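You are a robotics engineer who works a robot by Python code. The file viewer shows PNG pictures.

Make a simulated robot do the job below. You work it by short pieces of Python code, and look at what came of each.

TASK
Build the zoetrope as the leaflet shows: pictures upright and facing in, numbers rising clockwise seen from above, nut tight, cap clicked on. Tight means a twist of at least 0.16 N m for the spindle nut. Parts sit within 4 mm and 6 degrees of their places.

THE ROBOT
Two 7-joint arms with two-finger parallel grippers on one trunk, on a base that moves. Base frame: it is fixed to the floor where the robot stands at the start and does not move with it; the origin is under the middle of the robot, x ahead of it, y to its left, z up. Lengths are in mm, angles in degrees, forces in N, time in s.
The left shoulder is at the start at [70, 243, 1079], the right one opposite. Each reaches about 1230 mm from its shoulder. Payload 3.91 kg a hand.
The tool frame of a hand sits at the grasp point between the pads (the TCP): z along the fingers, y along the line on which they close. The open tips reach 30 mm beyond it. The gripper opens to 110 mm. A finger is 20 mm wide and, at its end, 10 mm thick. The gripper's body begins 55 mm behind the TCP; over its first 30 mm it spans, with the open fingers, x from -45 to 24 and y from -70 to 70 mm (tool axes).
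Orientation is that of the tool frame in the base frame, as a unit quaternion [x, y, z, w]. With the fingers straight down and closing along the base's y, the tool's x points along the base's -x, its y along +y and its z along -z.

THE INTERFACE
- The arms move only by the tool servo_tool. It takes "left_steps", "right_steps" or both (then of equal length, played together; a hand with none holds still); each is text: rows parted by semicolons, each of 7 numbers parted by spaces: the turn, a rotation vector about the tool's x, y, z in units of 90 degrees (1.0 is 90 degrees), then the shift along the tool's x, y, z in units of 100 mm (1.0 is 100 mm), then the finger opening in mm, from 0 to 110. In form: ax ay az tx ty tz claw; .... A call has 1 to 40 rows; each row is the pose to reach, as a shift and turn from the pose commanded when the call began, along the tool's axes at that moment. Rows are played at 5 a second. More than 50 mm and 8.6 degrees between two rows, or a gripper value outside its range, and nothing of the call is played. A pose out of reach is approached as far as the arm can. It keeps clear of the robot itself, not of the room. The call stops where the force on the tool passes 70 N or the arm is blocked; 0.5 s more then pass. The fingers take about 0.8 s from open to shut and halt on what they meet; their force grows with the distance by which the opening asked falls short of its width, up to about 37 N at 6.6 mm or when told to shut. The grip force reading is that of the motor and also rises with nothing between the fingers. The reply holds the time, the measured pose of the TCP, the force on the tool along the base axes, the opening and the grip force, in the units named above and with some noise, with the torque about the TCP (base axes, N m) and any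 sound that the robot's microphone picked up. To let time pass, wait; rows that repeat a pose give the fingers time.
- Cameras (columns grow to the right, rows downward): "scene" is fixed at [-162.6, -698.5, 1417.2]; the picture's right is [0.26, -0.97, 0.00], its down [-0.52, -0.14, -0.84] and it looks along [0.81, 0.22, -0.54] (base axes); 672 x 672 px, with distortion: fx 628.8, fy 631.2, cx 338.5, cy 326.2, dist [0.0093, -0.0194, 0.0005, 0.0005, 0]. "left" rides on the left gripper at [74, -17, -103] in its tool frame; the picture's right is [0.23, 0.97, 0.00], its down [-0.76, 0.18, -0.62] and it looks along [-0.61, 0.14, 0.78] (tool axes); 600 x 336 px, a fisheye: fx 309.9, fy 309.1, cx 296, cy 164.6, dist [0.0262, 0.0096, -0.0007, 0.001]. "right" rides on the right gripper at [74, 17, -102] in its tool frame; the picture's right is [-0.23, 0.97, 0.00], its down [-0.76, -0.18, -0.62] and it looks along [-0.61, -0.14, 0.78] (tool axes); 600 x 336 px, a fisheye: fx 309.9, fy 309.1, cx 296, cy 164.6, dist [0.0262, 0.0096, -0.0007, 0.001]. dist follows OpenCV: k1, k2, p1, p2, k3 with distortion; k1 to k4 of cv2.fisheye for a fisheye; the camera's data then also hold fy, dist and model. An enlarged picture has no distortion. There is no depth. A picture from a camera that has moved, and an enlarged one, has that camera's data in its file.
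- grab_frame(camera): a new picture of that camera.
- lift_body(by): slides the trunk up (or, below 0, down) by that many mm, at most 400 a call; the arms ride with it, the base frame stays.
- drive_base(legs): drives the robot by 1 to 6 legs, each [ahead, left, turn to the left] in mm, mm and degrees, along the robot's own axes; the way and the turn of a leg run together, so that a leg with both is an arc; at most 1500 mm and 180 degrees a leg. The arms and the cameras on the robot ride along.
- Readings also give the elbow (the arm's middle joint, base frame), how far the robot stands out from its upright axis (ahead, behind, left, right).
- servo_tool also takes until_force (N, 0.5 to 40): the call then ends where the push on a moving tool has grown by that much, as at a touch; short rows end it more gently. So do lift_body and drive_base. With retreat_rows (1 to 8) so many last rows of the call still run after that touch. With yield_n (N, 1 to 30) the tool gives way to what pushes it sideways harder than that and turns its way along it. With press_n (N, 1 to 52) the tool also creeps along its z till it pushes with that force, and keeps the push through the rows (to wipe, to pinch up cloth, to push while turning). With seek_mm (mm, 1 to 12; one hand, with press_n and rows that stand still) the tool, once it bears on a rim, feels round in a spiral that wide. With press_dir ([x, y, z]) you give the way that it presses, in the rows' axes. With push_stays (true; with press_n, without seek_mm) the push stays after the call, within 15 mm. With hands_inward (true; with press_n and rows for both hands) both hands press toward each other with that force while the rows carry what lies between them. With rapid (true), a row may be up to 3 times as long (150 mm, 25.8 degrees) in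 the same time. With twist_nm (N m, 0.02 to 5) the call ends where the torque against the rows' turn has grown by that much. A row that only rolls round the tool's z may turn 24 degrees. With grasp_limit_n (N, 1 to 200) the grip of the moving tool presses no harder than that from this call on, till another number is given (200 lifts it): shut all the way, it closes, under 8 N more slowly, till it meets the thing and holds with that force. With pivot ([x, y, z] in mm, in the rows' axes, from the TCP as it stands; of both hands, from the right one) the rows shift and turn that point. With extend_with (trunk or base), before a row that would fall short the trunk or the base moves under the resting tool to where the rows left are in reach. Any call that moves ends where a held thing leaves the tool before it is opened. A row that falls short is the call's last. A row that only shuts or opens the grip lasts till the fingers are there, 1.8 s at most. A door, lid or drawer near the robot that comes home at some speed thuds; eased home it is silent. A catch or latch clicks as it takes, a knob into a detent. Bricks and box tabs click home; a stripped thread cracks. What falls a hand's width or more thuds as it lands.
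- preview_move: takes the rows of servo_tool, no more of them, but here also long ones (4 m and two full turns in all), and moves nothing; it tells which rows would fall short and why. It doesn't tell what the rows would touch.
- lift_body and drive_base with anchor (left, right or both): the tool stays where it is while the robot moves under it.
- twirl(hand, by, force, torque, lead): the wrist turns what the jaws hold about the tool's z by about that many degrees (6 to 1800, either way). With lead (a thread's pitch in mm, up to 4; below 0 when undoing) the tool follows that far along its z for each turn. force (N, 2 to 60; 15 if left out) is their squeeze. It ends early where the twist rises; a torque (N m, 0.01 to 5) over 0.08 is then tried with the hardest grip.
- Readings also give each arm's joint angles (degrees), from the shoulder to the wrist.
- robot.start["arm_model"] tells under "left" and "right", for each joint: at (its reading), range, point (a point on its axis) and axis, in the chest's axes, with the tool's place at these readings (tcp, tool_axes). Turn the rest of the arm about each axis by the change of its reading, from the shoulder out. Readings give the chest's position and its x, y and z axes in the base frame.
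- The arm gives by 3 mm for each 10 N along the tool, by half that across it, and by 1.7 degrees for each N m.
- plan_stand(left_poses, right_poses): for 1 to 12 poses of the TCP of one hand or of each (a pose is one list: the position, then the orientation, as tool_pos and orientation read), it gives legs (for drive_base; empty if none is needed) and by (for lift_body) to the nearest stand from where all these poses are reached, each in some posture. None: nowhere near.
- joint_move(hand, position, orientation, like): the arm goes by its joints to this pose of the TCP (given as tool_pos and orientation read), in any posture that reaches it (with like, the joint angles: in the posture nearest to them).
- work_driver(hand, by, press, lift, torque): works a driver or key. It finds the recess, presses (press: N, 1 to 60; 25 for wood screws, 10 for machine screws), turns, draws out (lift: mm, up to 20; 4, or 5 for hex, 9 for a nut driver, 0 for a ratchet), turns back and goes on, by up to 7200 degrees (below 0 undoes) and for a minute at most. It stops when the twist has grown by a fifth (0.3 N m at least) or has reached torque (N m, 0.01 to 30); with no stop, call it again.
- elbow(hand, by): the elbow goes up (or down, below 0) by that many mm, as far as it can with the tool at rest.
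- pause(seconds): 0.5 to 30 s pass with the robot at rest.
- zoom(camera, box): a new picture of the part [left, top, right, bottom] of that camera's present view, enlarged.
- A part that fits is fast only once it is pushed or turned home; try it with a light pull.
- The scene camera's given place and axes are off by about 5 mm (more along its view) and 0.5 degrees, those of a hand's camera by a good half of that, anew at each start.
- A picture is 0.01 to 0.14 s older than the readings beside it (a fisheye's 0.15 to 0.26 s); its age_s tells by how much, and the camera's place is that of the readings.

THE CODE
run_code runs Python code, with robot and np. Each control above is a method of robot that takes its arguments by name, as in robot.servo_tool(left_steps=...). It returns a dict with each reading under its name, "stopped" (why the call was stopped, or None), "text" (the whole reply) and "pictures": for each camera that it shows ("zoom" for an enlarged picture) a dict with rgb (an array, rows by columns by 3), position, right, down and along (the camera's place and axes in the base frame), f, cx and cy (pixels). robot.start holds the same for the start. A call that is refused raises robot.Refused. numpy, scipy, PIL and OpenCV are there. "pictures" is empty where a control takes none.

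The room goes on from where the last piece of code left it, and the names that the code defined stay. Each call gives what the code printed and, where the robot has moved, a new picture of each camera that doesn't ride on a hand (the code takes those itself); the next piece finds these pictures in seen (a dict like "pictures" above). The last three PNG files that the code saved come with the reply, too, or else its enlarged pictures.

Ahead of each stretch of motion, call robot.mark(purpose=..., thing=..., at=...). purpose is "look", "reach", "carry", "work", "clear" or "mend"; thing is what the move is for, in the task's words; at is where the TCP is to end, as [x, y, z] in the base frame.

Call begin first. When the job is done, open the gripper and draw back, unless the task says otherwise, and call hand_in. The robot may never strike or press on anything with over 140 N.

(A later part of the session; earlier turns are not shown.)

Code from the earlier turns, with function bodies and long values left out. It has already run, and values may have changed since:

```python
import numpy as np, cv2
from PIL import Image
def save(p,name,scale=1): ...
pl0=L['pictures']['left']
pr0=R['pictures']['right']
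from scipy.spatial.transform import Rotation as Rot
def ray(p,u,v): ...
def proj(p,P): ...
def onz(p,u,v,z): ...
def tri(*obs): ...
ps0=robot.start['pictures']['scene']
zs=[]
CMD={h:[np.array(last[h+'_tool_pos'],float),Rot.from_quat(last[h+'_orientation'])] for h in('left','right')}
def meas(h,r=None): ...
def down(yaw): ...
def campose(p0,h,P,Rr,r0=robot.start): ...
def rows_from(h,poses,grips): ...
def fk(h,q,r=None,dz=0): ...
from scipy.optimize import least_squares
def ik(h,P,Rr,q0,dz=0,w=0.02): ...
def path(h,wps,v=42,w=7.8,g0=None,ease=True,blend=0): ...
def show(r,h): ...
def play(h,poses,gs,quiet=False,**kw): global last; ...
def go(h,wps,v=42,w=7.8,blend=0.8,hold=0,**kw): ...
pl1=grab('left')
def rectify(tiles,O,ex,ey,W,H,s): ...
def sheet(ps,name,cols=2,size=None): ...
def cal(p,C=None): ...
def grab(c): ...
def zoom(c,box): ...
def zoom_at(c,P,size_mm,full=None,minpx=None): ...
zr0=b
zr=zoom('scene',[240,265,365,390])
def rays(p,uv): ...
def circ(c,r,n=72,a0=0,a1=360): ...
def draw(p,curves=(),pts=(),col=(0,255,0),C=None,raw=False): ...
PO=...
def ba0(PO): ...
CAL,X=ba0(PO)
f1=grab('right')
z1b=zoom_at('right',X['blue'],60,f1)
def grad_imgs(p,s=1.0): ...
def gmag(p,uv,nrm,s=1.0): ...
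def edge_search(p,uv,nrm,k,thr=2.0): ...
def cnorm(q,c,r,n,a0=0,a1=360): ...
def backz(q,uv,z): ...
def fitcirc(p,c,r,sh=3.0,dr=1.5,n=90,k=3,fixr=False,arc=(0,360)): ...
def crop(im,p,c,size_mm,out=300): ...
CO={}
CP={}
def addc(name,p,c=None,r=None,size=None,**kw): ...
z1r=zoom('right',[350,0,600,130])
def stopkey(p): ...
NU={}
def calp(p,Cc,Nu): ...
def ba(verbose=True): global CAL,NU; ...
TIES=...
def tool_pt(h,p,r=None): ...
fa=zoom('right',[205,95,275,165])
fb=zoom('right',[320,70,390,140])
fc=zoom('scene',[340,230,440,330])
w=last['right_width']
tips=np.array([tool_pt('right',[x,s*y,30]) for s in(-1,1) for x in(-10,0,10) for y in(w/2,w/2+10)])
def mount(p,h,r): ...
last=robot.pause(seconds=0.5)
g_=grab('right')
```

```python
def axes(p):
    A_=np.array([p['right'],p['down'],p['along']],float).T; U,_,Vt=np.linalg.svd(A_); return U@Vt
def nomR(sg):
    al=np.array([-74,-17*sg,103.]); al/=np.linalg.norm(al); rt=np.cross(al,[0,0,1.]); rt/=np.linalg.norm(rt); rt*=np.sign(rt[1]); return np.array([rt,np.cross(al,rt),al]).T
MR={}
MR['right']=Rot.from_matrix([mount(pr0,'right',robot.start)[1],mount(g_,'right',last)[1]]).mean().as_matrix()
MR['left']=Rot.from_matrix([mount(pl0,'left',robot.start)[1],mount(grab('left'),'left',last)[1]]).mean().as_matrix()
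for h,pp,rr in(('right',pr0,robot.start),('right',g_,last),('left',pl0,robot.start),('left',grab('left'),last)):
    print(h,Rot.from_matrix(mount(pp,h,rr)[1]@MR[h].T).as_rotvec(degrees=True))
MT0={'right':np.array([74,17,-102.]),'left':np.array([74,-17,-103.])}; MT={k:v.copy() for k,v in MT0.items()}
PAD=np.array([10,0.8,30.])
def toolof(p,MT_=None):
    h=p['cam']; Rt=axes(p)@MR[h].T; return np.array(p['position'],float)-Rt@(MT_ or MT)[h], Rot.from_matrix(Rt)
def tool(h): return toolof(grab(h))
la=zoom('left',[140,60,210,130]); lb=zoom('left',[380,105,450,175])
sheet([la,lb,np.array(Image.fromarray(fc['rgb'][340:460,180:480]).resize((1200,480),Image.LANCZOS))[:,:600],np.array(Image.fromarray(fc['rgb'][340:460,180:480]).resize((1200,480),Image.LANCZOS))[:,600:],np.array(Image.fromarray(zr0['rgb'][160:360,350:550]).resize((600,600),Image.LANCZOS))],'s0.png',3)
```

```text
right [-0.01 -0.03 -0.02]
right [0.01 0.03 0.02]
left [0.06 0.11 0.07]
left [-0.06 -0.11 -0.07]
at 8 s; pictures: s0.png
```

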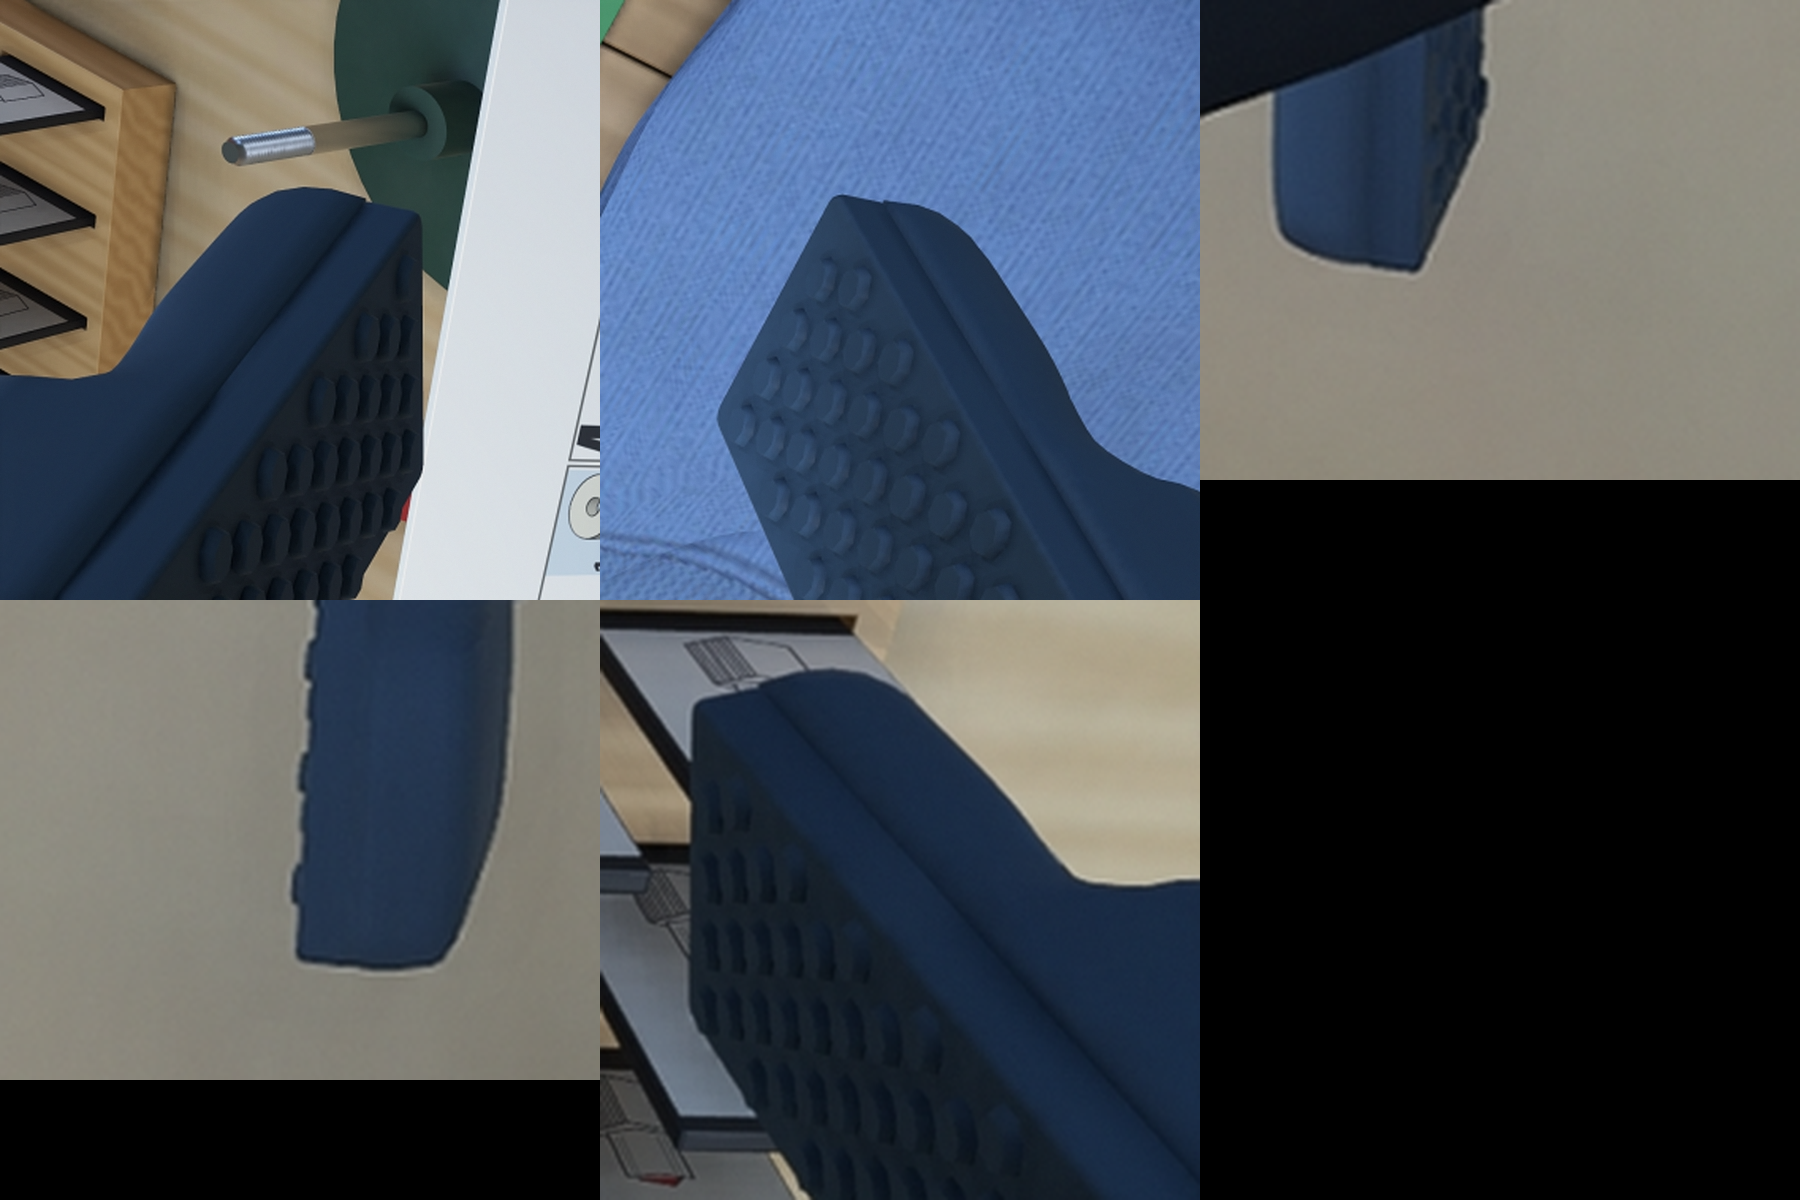

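View /workdir/runs/start0/s0.png

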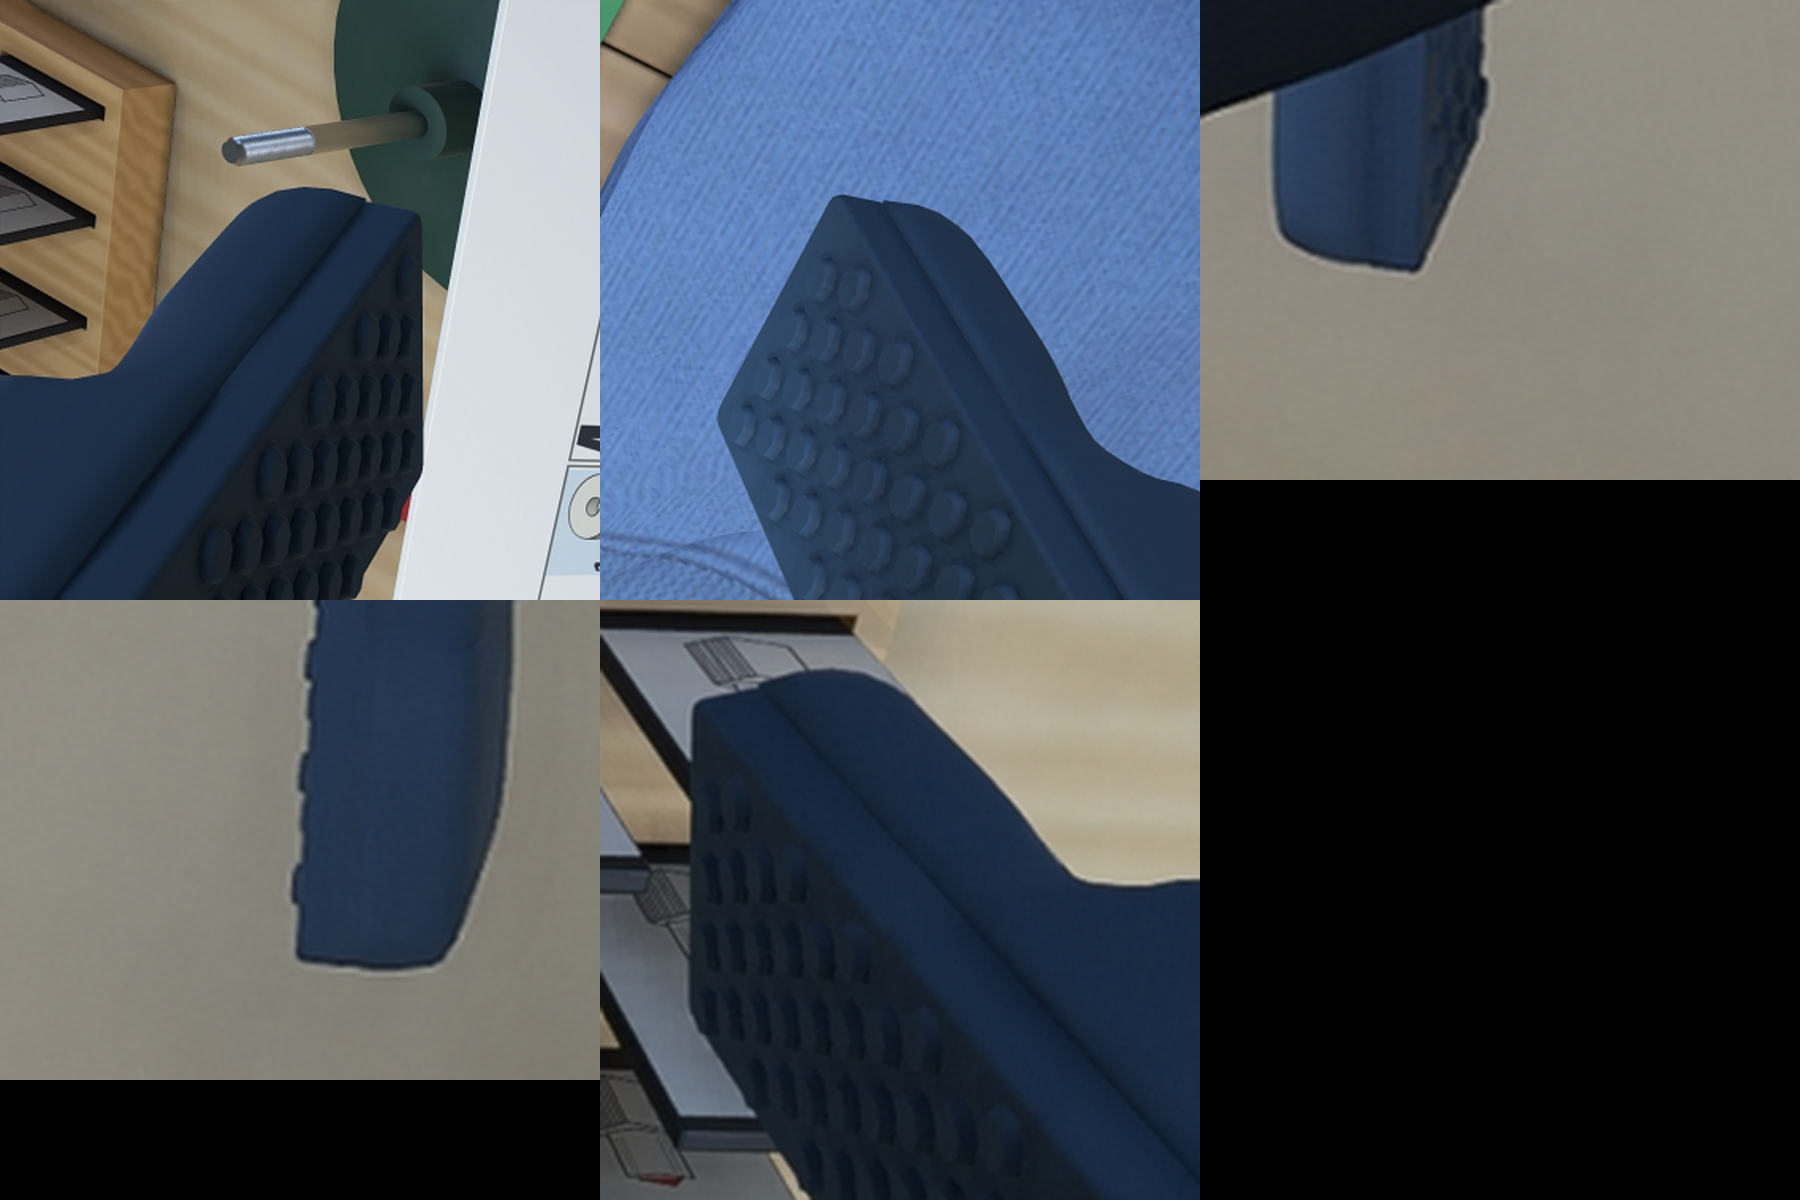

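```python
TO=[(la,la,1,-1,110,420,212),(la,la,-1,-1,110,423,472),(lb,lb,1,1,110,238,194),(lb,lb,-1,1,110,117,418),
    (fa,fa,1,-1,43.9,301,146),(fa,fa,-1,-1,43.9,398,392),(fb,fb,1,1,43.9,156,179),(zr0,zr0,1,1,109.8,381.3,194),(zr0,zr0,-1,1,109.8,380.3,296),
    (pr0,pr0,1,-1,109.8,176.5,124),(pr0,pr0,-1,-1,109.8,191.8,154.2),(fc,fa,1,1,43.9,234.5,407.75),(fc,fa,1,-1,43.9,404.5,430)]
PO['sp'].append((la,232,152))
def ba(verbose=True):
    global CAL,NU,MT,PAD
    cn=list(CO); pn=list(PO); pics={}
    for k in cn:
        for p,E in CO[k]: pics[id(p)]=p
    for k in pn:
        for p,u,v in PO[k]: pics[id(p)]=p
    stops=sorted({stopkey(p) for p in pics.values() if p['cam']!='scene'})
    sk={i:stopkey(p) for i,p in pics.items()}
    def camdir(p,uv):
        q=dict(p); q['right'],q['down'],q['along']=np.eye(3); return rays(q,uv)
    base={sk[i]:(np.array(p['position'],float),axes(p)) for i,p in pics.items()}
    cobs=[(j,sk[id(p)],camdir(p,E[np.linspace(0,len(E)-1,20).astype(int)]),p['f']) for j,k in enumerate(cn) for p,E in CO[k]]
    pobs=[(j,sk[id(p)],camdir(p,[[u,v]])[0],p['f']) for j,k in enumerate(pn) for p,u,v in PO[k]]
    tobs=[(p['cam'],np.array(p['position'],float),axes(p),hp['cam'],np.array(hp['position'],float),axes(hp)@MR[hp['cam']].T,sx,sy,w,camdir(p,[[u,v]])[0],p['f']) for p,hp,sx,sy,w,u,v in TO]
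    ns=len(stops); o0=27; o1=o0+6*ns; o2=o1+4*len(cn)
    x0=np.r_[CAL['scene'],CAL['left'],CAL['right'],MT['left'],MT['right'],PAD,np.concatenate([NU.get(s,np.zeros(6)) for s in stops]),np.concatenate([CP[k] for k in cn]),np.concatenate([X[k] if k in X else tri(*[(cal(p),u,v) for p,u,v in PO[k]])[0] for k in pn])]
    def f(x):
        Cc={'scene':x[:6],'left':x[6:12],'right':x[12:18]}; Mt={'left':x[18:21],'right':x[21:24]}; pad=x[24:27]; Nu=dict(zip(stops,x[o0:o1].reshape(-1,6)))
        cs=x[o1:o2].reshape(-1,4); ps=x[o2:].reshape(-1,3); T={}
        for s,(o,A_) in base.items():
            d=Cc[s[0]]+Nu.get(s,0); T[s]=(o+A_@d[:3],A_@Rot.from_rotvec(d[3:],degrees=True).as_matrix())
        res=[x[:6]/[4,4,6,.4,.4,.4],x[6:12]/[2.5,2.5,2.5,.25,.25,.25],x[12:18]/[2.5,2.5,2.5,.25,.25,.25],(x[18:21]-MT0['left'])/.7,(x[21:24]-MT0['right'])/.7,(pad-[10,.8,30])/[1,.7,.3],(x[o0:o1].reshape(-1,6)/[.4,.4,.4,.06,.06,.06]).ravel()]
        for j,s,dc,ff in cobs:
            o,A_=T[s]; d=dc@A_.T; c=cs[j]; t=(c[2]-o[2])/d[:,2]; W=o+d*t[:,None]
            res.append((np.hypot(W[:,0]-c[0],W[:,1]-c[1])-c[3])/(t/ff*1.0+0.05))
        for j,s,dc,ff in pobs:
            o,A_=T[s]; d=A_@dc; w=ps[j]-o; res.append((w-d*(w@d))/((w@d)/ff*1.5+0.1))
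        for c_,o,A_,h,ho,Rt,sx,sy,wd,dc,ff in tobs:
            P=ho+Rt@(np.array([sx*pad[0],sy*(wd/2+pad[1]),pad[2]])-Mt[h]); dd=Cc[c_]
            d=A_@Rot.from_rotvec(dd[3:],degrees=True).as_matrix()@dc; w=P-o-A_@dd[:3]; res.append((w-d*(w@d))/((w@d)/ff*1.0+0.1))
        for t in TIES: res.append(np.atleast_1d(t(dict(zip(cn,cs)),dict(zip(pn,ps)))))
        return np.concatenate(res)
    s=least_squares(f,x0,loss='soft_l1',x_scale='jac',max_nfev=40); x=s.x
    sd=np.sqrt(np.diag(np.linalg.pinv(s.jac.T@s.jac)))
    CAL={'scene':x[:6],'left':x[6:12],'right':x[12:18]}; NU=dict(zip(stops,x[o0:o1].reshape(-1,6))); MT={'left':x[18:21],'right':x[21:24]}; PAD=x[24:27]
    for j,k in enumerate(cn): CP[k]=x[o1+4*j:o1+4*j+4].copy()
    for j,k in enumerate(pn): X[k]=x[o2+3*j:o2+3*j+3].copy()
    if verbose:
        print('CAL',x[:18].reshape(3,6),'\nsd',sd[:18].reshape(3,6),'rms',np.sqrt(np.mean(s.fun**2)),'MT',MT,'PAD',PAD)
        print('nuis max',np.abs(x[o0:o1].reshape(-1,6)).max(0))
        for j,k in enumerate(cn): print(k,CP[k],sd[o1+4*j:o1+4*j+4])
        if verbose>1:
            for k in pn: print(k,X[k])
    return s
s=ba(2); print(s.fun[-49:-10].reshape(-1,3)); print(tool('right')[0],tool('left')[0],toolof(pr0)[0],toolof(pl0)[0])
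```

```text
CAL [[ 7.53 -0.1  11.76 -0.14  0.1  -0.16]
 [-1.73 -0.79  0.67 -0.02 -0.12  0.4 ]
 [ 1.02 -0.39  7.48 -0.13  0.27  0.06]] 
sd [[2.01 1.33 2.66 0.06 0.09 0.08]
 [0.91 0.89 0.89 0.14 0.16 0.09]
 [0.71 0.75 1.   0.1  0.08 0.09]] rms 0.3976210904179715 MT {'left': array([  74.  ,  -17.11, -102.63]), 'right': array([  73.76,   17.03, -102.06])} PAD [ 9.65  0.8  29.95]
nuis max [0.28 0.23 0.14 0.02 0.16 0.04]
blue [ 823.46 -542.35  785.63   11.98] [1.02 0.72 1.31 0.07]
w2 [ 808.14 -625.95  777.93   15.02] [1.02 0.83 1.16 0.06]
w1 [ 837.75 -194.25  777.92   15.  ] [1.46 1.06 1.17 0.06]
nut [ 901.54 -105.24  786.43   14.73] [1.43 1.13 1.32 0.08]
hub [ 407.44 -530.05  799.25   15.88] [1.33 1.05 1.61 0.08]
sp [ 548.91 -334.02  897.62    2.93] [1.28 1.08 1.19 0.08]
ringo [ 787.27 -381.75  785.38  105.19] [1.02 0.72 0.97 0.27]
ringi [ 787.27 -381.75  785.38   87.7 ] [1.02 0.72 0.97 0.23]
sp [ 548.82 -333.95  897.55]
c2r [ 539.29 -646.29  885.41]
c2l [ 549.32 -604.22  885.32]
c5r [ 654.72 -676.28  885.47]
c6 [ 576.56 -492.67  885.19]
c3 [ 693.03 -522.43  885.48]
bc [981.8  -74.6  771.91]
gc [1011.54  -33.62  763.19]
eb [ 790.05 -255.78  775.61]
[[-0.17 -0.02 -0.26]
 [ 0.22  0.23 -0.23]
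 [ 0.06 -0.55  0.12]
 [-0.21 -0.52  0.03]
 [-0.25  0.18 -0.42]
 [ 0.24  0.17 -0.02]
 [ 0.08 -0.23  0.36]
 [ 0.    0.54  0.14]
 [ 0.38  0.08  0.69]
 [-0.36  0.27  0.73]
 [-0.25 -0.03 -0.53]
 [-0.23 -0.01 -0.02]
 [-0.03 -0.03 -0.37]]
[ 818.79 -540.27  884.02] [ 466.5   100.24 1258.03] [ 467.22 -650.39 1087.53] [ 744.73 -109.58 1118.15]
at 8 s; pictures: none, as the robot has not moved
```

```python
def sync(h):
    P,Rr=tool(h); CMD[h]=[P,Rr]; return P,Rr
def show(r,h):
    P,Rr=tool(h); snd=[l for l in r['text'].split('\n') if any(k in l.lower() for k in('sound','click','thud','heard','crack','stopp','short','seek','sank'))]
    print(h,'t',r['time_s'],'pos',P,'err',P-CMD[h][0],'roterr',(Rr*CMD[h][1].inv()).as_rotvec(degrees=True),'F',r[h+'_wrist_force'],r.get(h+'_mean force',''),'T',r[h+'_torque'],'w',r[h+'_width'],'gf',r[h+'_grip_force'],'stop',r['stopped'],snd or '')
sync('right')
T=np.array([*CP['blue'][:2],805.])
robot.mark(purpose='reach',thing='blue spacer',at=T.tolist())
r=go('right',[(T,down(0),38)],v=25)
f2=grab('right'); z2b=zoom_at('right',CP['blue'][:3],60,f2); z2w=zoom_at('right',CP['w2'][:3],60,f2)
print(fitcirc(z2b,CP['blue'][:3],12)[:2]); print(fitcirc(z2w,CP['w2'][:3],15)[:2])
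sheet([z2b,z2w,f2],'s0.png',3)
```

```text
right t 9.9 pos [ 823.36 -540.57  804.96] err [-0.11  1.78 -0.04] roterr [ 0.15 -0.44  0.06] F [0.2, 0.2, -0.1]  T [-0.02, -0.05, -0.02] w 37.7 gf 0.0 stop None 
(array([ 824.14, -542.12,  785.63]), np.float64(11.959299249124296))
(array([ 808.86, -625.38,  777.93]), np.float64(14.971699436269542))
at 10 s; pictures: scene, s0.png
```

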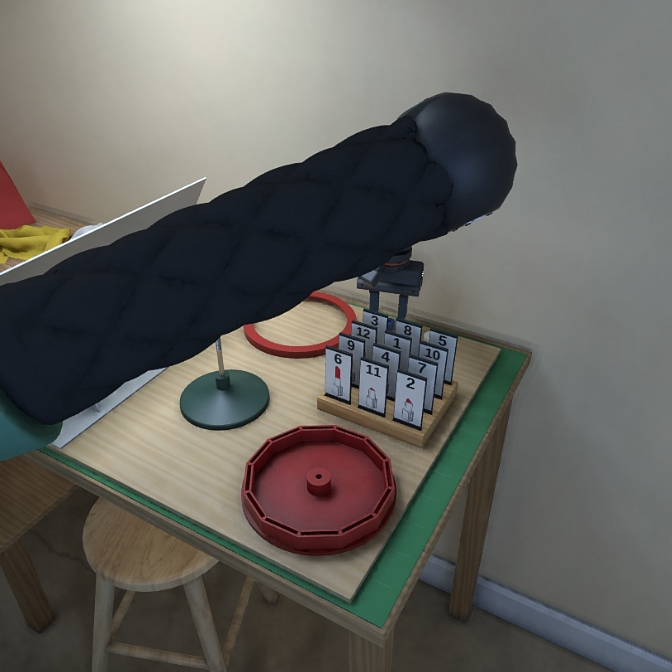

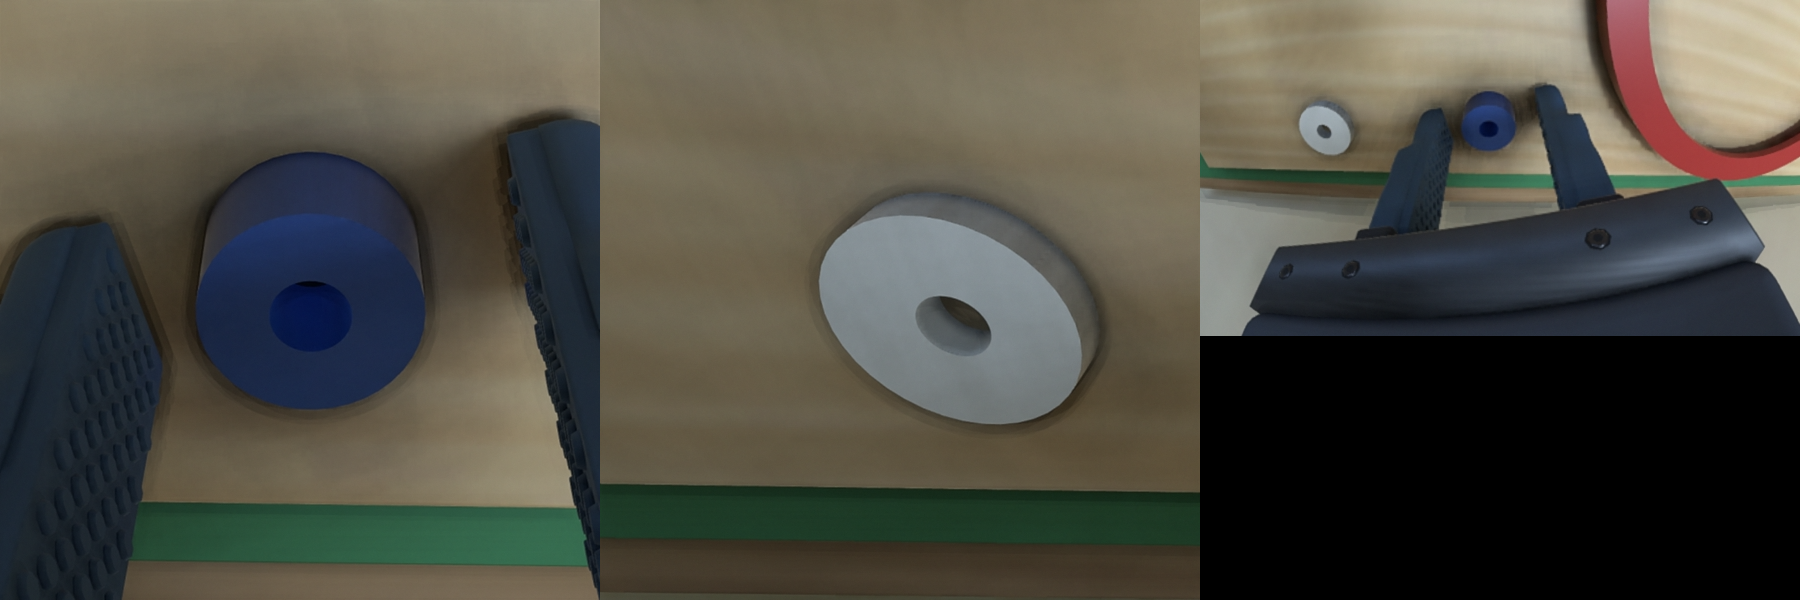

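```python
print(r['right_tool_pos'],r['right_orientation'])
addc('blue',z2b); addc('w2',z2w); ba(False); print(CP['blue'],CP['w2'],CAL['right'])
def topview(ps,z=775,x0=1050,y0=100,W=900,H=850,s=0.8):
    return rectify([cal(p) for p in ps],np.array([x0,y0,z],float),np.array([0,-1.,0]),np.array([-1.,0,0]),W,H,s)
fs=grab('scene')
sheet([topview([p]) for p in(ps0,fs,pr0,pl0,pl1,f1)],'s0.png',3)
```

```text
[822.9, -541.4, 802.5] [-0.001, 1.0, 0.003, 0.002]
blue right [ 824.14 -542.12  785.63] 11.96 (0.034, 87)
w2 right [ 808.86 -625.38  777.93] 14.97 (0.04, 88)
[ 823.93 -542.28  785.46   11.99] [ 808.72 -625.95  777.51   15.03] [ 0.97 -0.44  7.48 -0.15  0.28  0.06]
at 10 s; pictures: none, as the robot has not moved
```

View /workdir/runs/start0/s0.png

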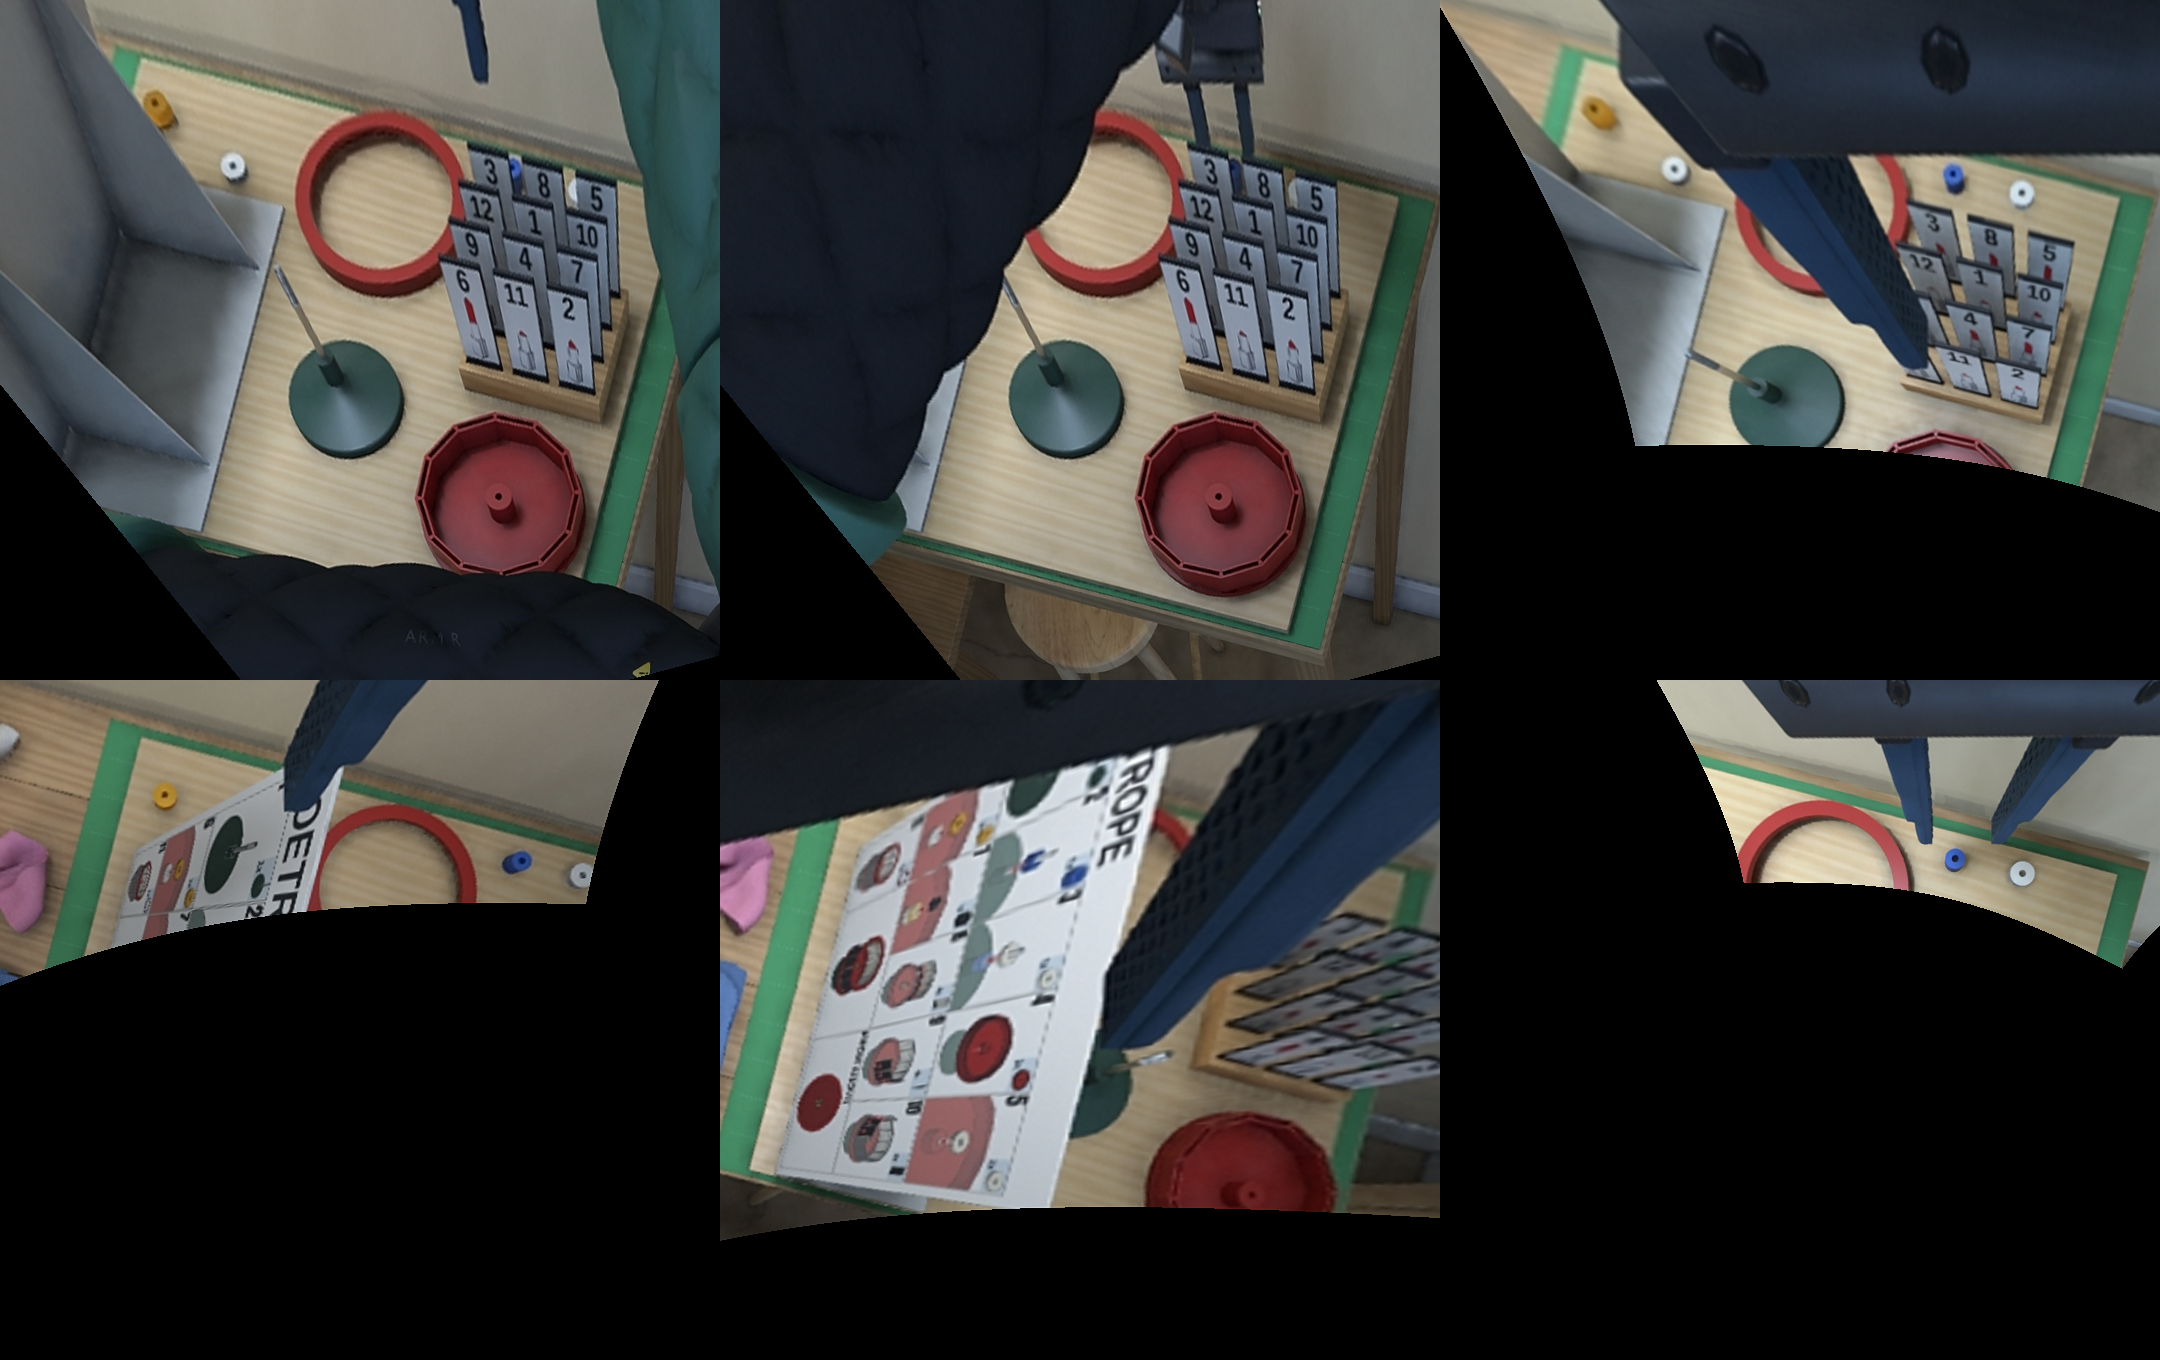

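```python
def grip(h,g,dP=(0,0,0),**kw):
    return play(h,[(CMD[h][0]+np.array(dP,float),CMD[h][1])],[g],**kw)
r=grip('right',0,grasp_limit_n=20)
f3=grab('right'); z3b=zoom_at('right',CP['blue'][:3],60,f3); c_=fitcirc(z3b,CP['blue'][:3],12,fixr=True)[0]; P,Rr=toolof(z3b); held=Rr.inv().apply(c_-P); print(c_,held)
if 20<r['right_width']<26:
    T=np.array([*CP['sp'][:2],975.])
    robot.mark(purpose='carry',thing='blue spacer',at=[T[0],T[1],870])
    r=go('right',[([820,-540,860],down(0),0,30),([770,-500,965],down(0),0),([590,-365,985],down(0),0),(T,down(0),0,25)],blend=1.2)
    print(r['right_joint angles'],r['right_elbow'],r['right_tool_pos'])
    f4=grab('right'); P,Rr=toolof(f4); z4=zoom_at('right',P+Rr.apply(held),60,f4); z4s=zoom_at('right',CP['sp'][:3],25,f4)
    print(Rr.inv().apply(fitcirc(z4,P+Rr.apply(held),12,fixr=True)[0]-P))
    sheet([z4,draw(z4s,[circ(CP['sp'],2.9,24)]),f4],'s0.png',3)
```

```text
right t 11.1 pos [ 821.72 -540.17  805.06] err [-1.74  2.18  0.06] roterr [ 0.19 -0.3   0.13] F [0.1, 0.1, -0.4] [-0.31, -0.04, 0.09] T [-0.01, 0.03, 0.04] w 23.0 gf 17.8 stop None 
[ 822.28 -540.33  785.46] [-0.45 -0.23 19.6 ]
right t 14.4 pos [ 547.02 -333.38  974.94] err [-2.04  0.54 -0.06] roterr [ 0.09 -0.26  0.02] F [-0.2, 0.2, -1.1]  T [-0.01, -0.01, 0.02] w 23.0 gf 17.9 stop None 
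[-26.3, 122.0, 27.2, 132.8, 109.5, -68.6, 53.9] [232.6, -691.3, 1333.5] [548.4, -331.9, 973.9]
[-0.5  -0.23 19.6 ]
at 14 s; pictures: scene, s0.png
```

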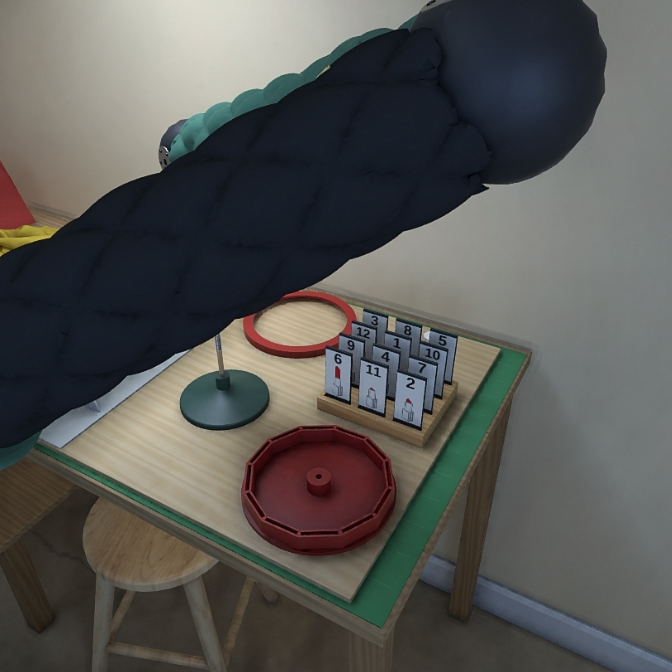

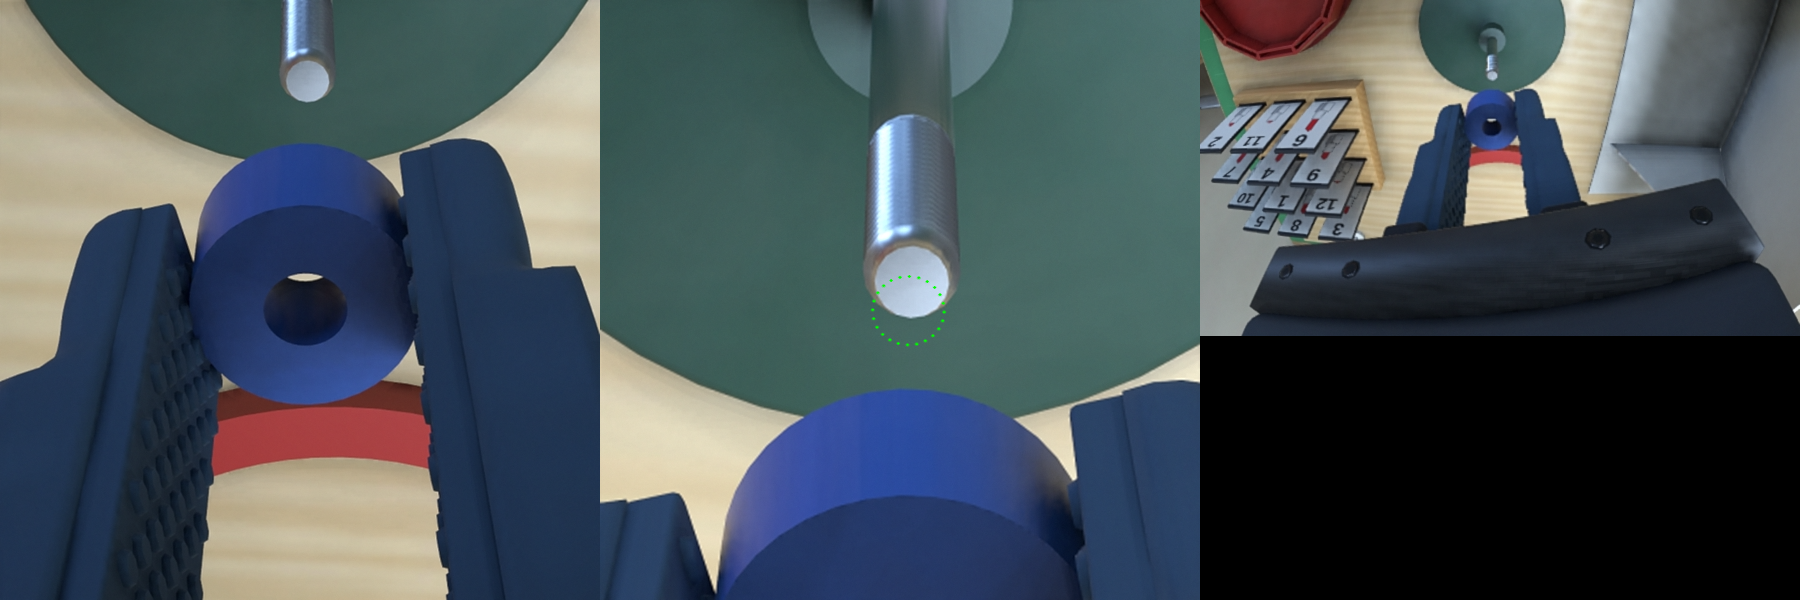

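```python
for f_ in(f1,f2,f3):
    c_,r_,E,q_=fitcirc(f_,CP['w2'][:3],15); print(f_['position'],f_['along'],c_,r_,E.mean(0),proj(cal(f_),c_))
print(fitcirc(z4s,CP['sp'][:3],2.95,sh=4,dr=.3)[:2])
z4a=zoom('right',[210,0,370,100]); z4c=zoom('right',[262,15,322,85])
zs4=zoom('scene',[170,320,280,430])
sheet([z4a,z4c,zs4],'s0.png',3)
```

```text
[ 745.1 -522.7  986.2] [ 0.6  -0.14 -0.78] [ 808.05 -626.17  777.51] 15.114905843324099 [174.74  77.18] [[174.53  77.38]]
[ 748.8 -523.9  906.5] [ 0.61 -0.14 -0.78] [ 808.65 -625.83  777.51] 15.044739473762583 [124.2  130.67] [[123.73 131.25]]
[ 747.4 -523.6  906.8] [ 0.61 -0.14 -0.78] [ 806.93 -626.05  777.51] 15.074623942355407 [123.21 130.68] [[122.73 131.23]]
(array([ 546.8 , -333.09,  897.45]), np.float64(2.9656963727967156))
at 14 s; pictures: none, as the robot has not moved
```

View /workdir/runs/start0/s0.png

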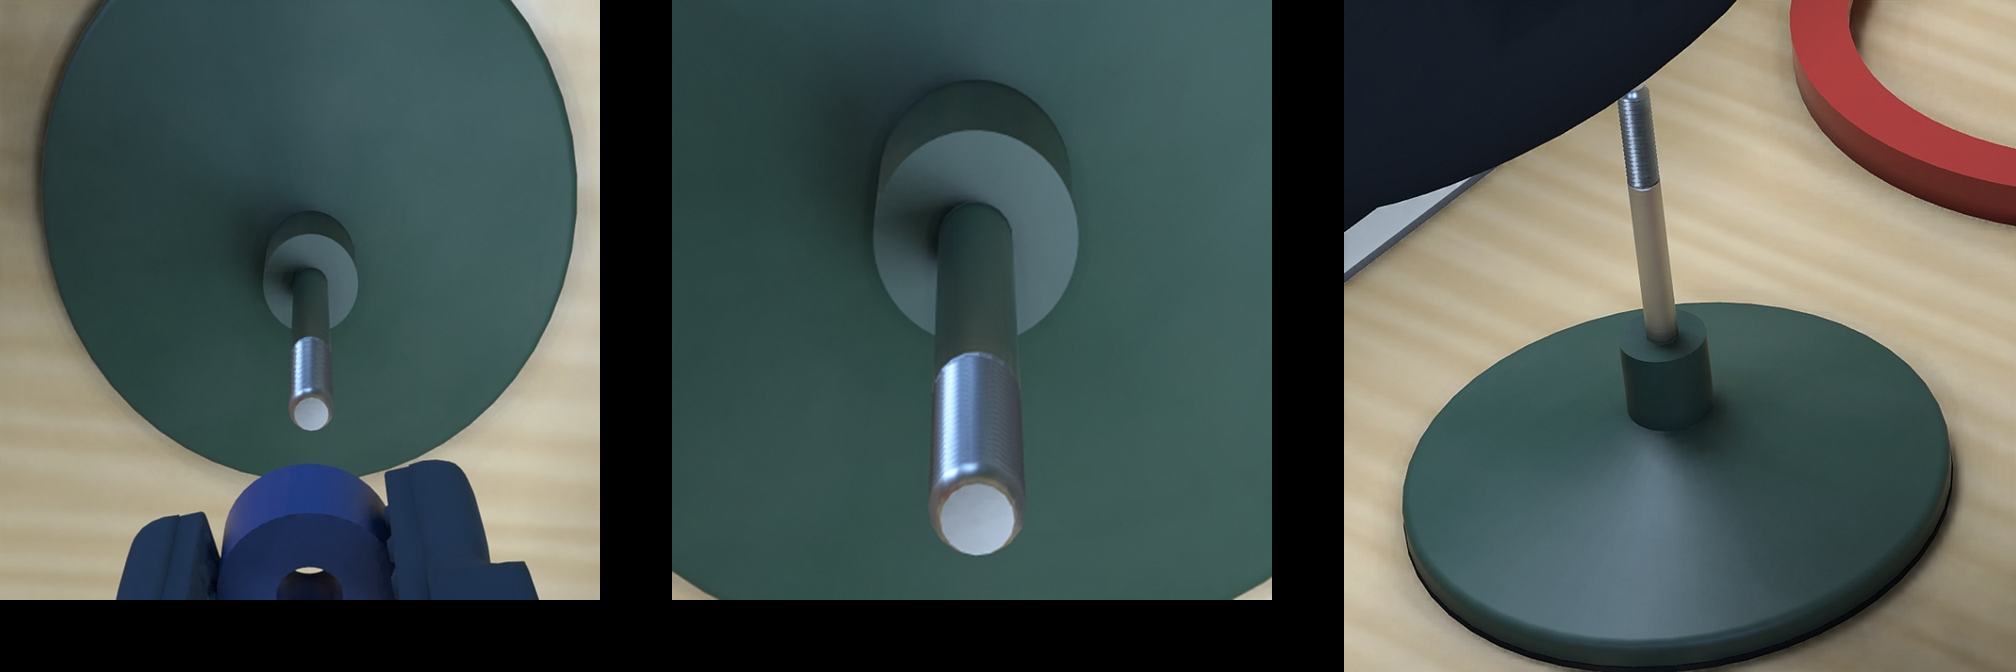

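```python
import inspect
print(tri((cal(zs[2]),349,308),(cal(z4c),304,234)))
bz=tri((cal(zs[2]),349,308),(cal(z4c),304,234))[0]
ims=[addc('boss',z4c,bz,11,sh=2,dr=1),addc('boss',zs[2],sh=2,dr=.5),addc('boss',la,sh=2,dr=.5),addc('sp',z4s,sh=4,dr=.3),addc('sp',la,sh=1.5,dr=.3)]
sheet(ims,'s0.png',5)
TIES.append(lambda c,p:(c['sp'][:2]-c['boss'][:2])/.15)
NS=np.array([.8,.8,.8,.12,.12,.12])
def ba(verbose=True):
    global CAL,NU,MT,PAD
    cn=list(CO); pn=list(PO); pics={}
    for k in cn:
        for p,E in CO[k]: pics[id(p)]=p
    for k in pn:
        for p,u,v in PO[k]: pics[id(p)]=p
    stops=sorted({stopkey(p) for p in pics.values() if p['cam']!='scene'})
    sk={i:stopkey(p) for i,p in pics.items()}
    def camdir(p,uv):
        q=dict(p); q['right'],q['down'],q['along']=np.eye(3); return rays(q,uv)
    base={sk[i]:(np.array(p['position'],float),axes(p)) for i,p in pics.items()}
    cobs=[(j,sk[id(p)],camdir(p,E[np.linspace(0,len(E)-1,20).astype(int)]),p['f']) for j,k in enumerate(cn) for p,E in CO[k]]
    pobs=[(j,sk[id(p)],camdir(p,[[u,v]])[0],p['f']) for j,k in enumerate(pn) for p,u,v in PO[k]]
    tobs=[(p['cam'],np.array(p['position'],float),axes(p),hp['cam'],np.array(hp['position'],float),axes(hp)@MR[hp['cam']].T,sx,sy,w,camdir(p,[[u,v]])[0],p['f']) for p,hp,sx,sy,w,u,v in TO]
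    ns=len(stops); o0=27; o1=o0+6*ns; o2=o1+4*len(cn)
    x0=np.r_[CAL['scene'],CAL['left'],CAL['right'],MT['left'],MT['right'],PAD,np.concatenate([NU.get(s,np.zeros(6)) for s in stops]),np.concatenate([CP[k] for k in cn]),np.concatenate([X[k] if k in X else tri(*[(cal(p),u,v) for p,u,v in PO[k]])[0] for k in pn])]
    def f(x):
        Cc={'scene':x[:6],'left':x[6:12],'right':x[12:18]}; Mt={'left':x[18:21],'right':x[21:24]}; pad=x[24:27]; Nu=dict(zip(stops,x[o0:o1].reshape(-1,6)))
        cs=x[o1:o2].reshape(-1,4); ps=x[o2:].reshape(-1,3); T={}
        for s,(o,A_) in base.items():
            d=Cc[s[0]]+Nu.get(s,0); T[s]=(o+A_@d[:3],A_@cv2.Rodrigues(np.radians(d[3:]))[0])
        RC={k:cv2.Rodrigues(np.radians(Cc[k][3:]))[0] for k in Cc}
        res=[x[:6]/[4,4,8,.4,.4,.4],x[6:12]/[2.5,2.5,5,.25,.25,.25],x[12:18]/[2.5,2.5,5,.25,.25,.25],(x[18:21]-MT0['left'])/.7,(x[21:24]-MT0['right'])/.7,(pad-[10,.8,30])/[1,.7,.3],(x[o0:o1].reshape(-1,6)/NS).ravel()]
        for j,s,dc,ff in cobs:
            o,A_=T[s]; d=dc@A_.T; c=cs[j]; t=(c[2]-o[2])/d[:,2]; W=o+d*t[:,None]
            res.append((np.hypot(W[:,0]-c[0],W[:,1]-c[1])-c[3])/(t/ff*1.0+0.05))
        for j,s,dc,ff in pobs:
            o,A_=T[s]; d=A_@dc; w=ps[j]-o; res.append((w-d*(w@d))/((w@d)/ff*1.5+0.1))
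        for c_,o,A_,h,ho,Rt,sx,sy,wd,dc,ff in tobs:
            P=ho+Rt@(np.array([sx*pad[0],sy*(wd/2+pad[1]),pad[2]])-Mt[h]); dd=Cc[c_]
            d=A_@RC[c_]@dc; w=P-o-A_@dd[:3]; res.append((w-d*(w@d))/((w@d)/ff*1.0+0.1+(0.9 if c_=='scene' else 0)))
        for t in TIES: res.append(np.atleast_1d(t(dict(zip(cn,cs)),dict(zip(pn,ps)))))
        return np.concatenate(res)
    s=least_squares(f,x0,loss='soft_l1',x_scale='jac',max_nfev=30); x=s.x
    sd=np.sqrt(np.diag(np.linalg.pinv(s.jac.T@s.jac)))
    CAL={'scene':x[:6],'left':x[6:12],'right':x[12:18]}; NU=dict(zip(stops,x[o0:o1].reshape(-1,6))); MT={'left':x[18:21],'right':x[21:24]}; PAD=x[24:27]
    for j,k in enumerate(cn): CP[k]=x[o1+4*j:o1+4*j+4].copy()
    for j,k in enumerate(pn): X[k]=x[o2+3*j:o2+3*j+3].copy()
    if verbose:
        print('CAL',x[:18].reshape(3,6),'\nsd',sd[:18].reshape(3,6),'rms',np.sqrt(np.mean(s.fun**2)),'MT',MT,'PAD',PAD)
        print('nuis rms',np.sqrt((x[o0:o1].reshape(-1,6)**2).mean(0)))
        for j,k in enumerate(cn): print(k,CP[k],sd[o1+4*j:o1+4*j+4])
        if verbose>1:
            for k in pn: print(k,X[k])
    return s
def withnu(p):
    d=NU.get(stopkey(p))
    if d is None: return p
    return cal(p,{p['cam']:d})
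s=ba()
def held_circle(p,ht,r,**kw):
    """circle fixed in the tool frame: centre (tool), depth from the known radius"""
    P,Rr=toolof(p); c=P+Rr.apply(ht); c2,r2,E,q_=fitcirc(p,c,r,dr=.3,**kw); o=cal(p)['position']
    c3=o+(c2-o)*r/r2; return Rr.inv().apply(c3-P),q_
ht,q_=held_circle(z4,held,12.0); print('held',ht,q_)
P,Rr=toolof(withnu(z4s)); print('tool',P,(Rr*down(0).inv()).as_rotvec(degrees=True),'spindle in tool',Rr.inv().apply(CP['sp'][:3]-P))
print('readings',last['right_tool_pos'],(meas('right')[1]*down(0).inv()).as_rotvec(degrees=True))
for f_ in(pr0,f1,f2,f4): print(toolof(f_)[0],toolof(withnu(f_))[0],(toolof(withnu(f_))[1]*down(0).inv()).as_rotvec(degrees=True))
```

```text
(array([ 547.2, -334.1,  822.1]), [1.2, 1.2])
boss right [ 546.96 -333.31  822.1 ] 10.93 (0.026, 76)
boss scene [ 548.47 -334.23  822.1 ] 10.93 (0.101, 68)
boss left [ 548.71 -331.14  822.1 ] 10.93 (0.107, 60)
sp right [ 546.8  -333.09  897.45] 2.97 (0.028, 90)
sp left [ 548.79 -331.69  897.45] 2.91 (0.073, 69)
CAL [[ 6.68  0.13 10.19 -0.13  0.13 -0.16]
 [-1.59 -0.91  0.76 -0.03 -0.09  0.4 ]
 [ 0.77  0.07  7.54 -0.01  0.32  0.12]] 
sd [[2.14 1.32 2.22 0.06 0.1  0.08]
 [0.95 0.83 0.94 0.13 0.16 0.09]
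 [0.72 0.71 1.09 0.1  0.1  0.1 ]] rms 0.3366561217570728 MT {'left': array([  73.94,  -17.33, -102.76]), 'right': array([  73.93,   17.18, -102.07])} PAD [ 9.64  0.81 29.97]
nuis rms [0.23 0.62 0.27 0.03 0.08 0.03]
blue [ 823.58 -542.22  785.53   11.97] [1.11 0.83 1.47 0.07]
w2 [ 808.36 -625.83  777.42   15.01] [1.1  0.94 1.33 0.06]
w1 [ 838.28 -193.51  777.43   15.  ] [1.63 1.12 1.34 0.06]
nut [ 902.01 -104.49  786.08   14.75] [1.84 1.35 1.54 0.08]
hub [ 407.48 -529.58  798.33   15.92] [1.28 1.09 1.66 0.07]
sp [ 548.34 -333.62  897.7     2.96] [1.05 0.86 1.18 0.03]
ringo [ 787.41 -381.41  785.08  105.37] [1.18 0.81 1.24 0.27]
ringi [ 787.41 -381.41  785.09   87.86] [1.18 0.81 1.24 0.22]
boss [ 548.38 -333.68  821.8    10.99] [1.07 0.86 1.29 0.05]
held [ 0.09 -0.02 18.7 ] (0.04, 68)
tool [ 548.4  -333.96  975.87] [ 0.13 -0.26  0.02] spindle in tool [ 0.42  0.17 78.17]
readings [548.4, -331.9, 973.9] [ 0.23 -0.11  0.11]
[ 467.39 -650.55 1087.53] [ 467.48 -650.56 1087.7 ] [ 0.02  0.03 -0.  ]
[ 818.78 -540.32  884.03] [ 818.8  -540.46  883.3 ] [-0.26  0.15  0.01]
[ 823.52 -540.73  804.95] [ 822.77 -540.64  804.87] [ 0.14 -0.39  0.05]
[ 547.2  -333.49  974.94] [ 548.4  -333.96  975.87] [ 0.13 -0.26  0.02]
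at 14 s; pictures: s0.png
```

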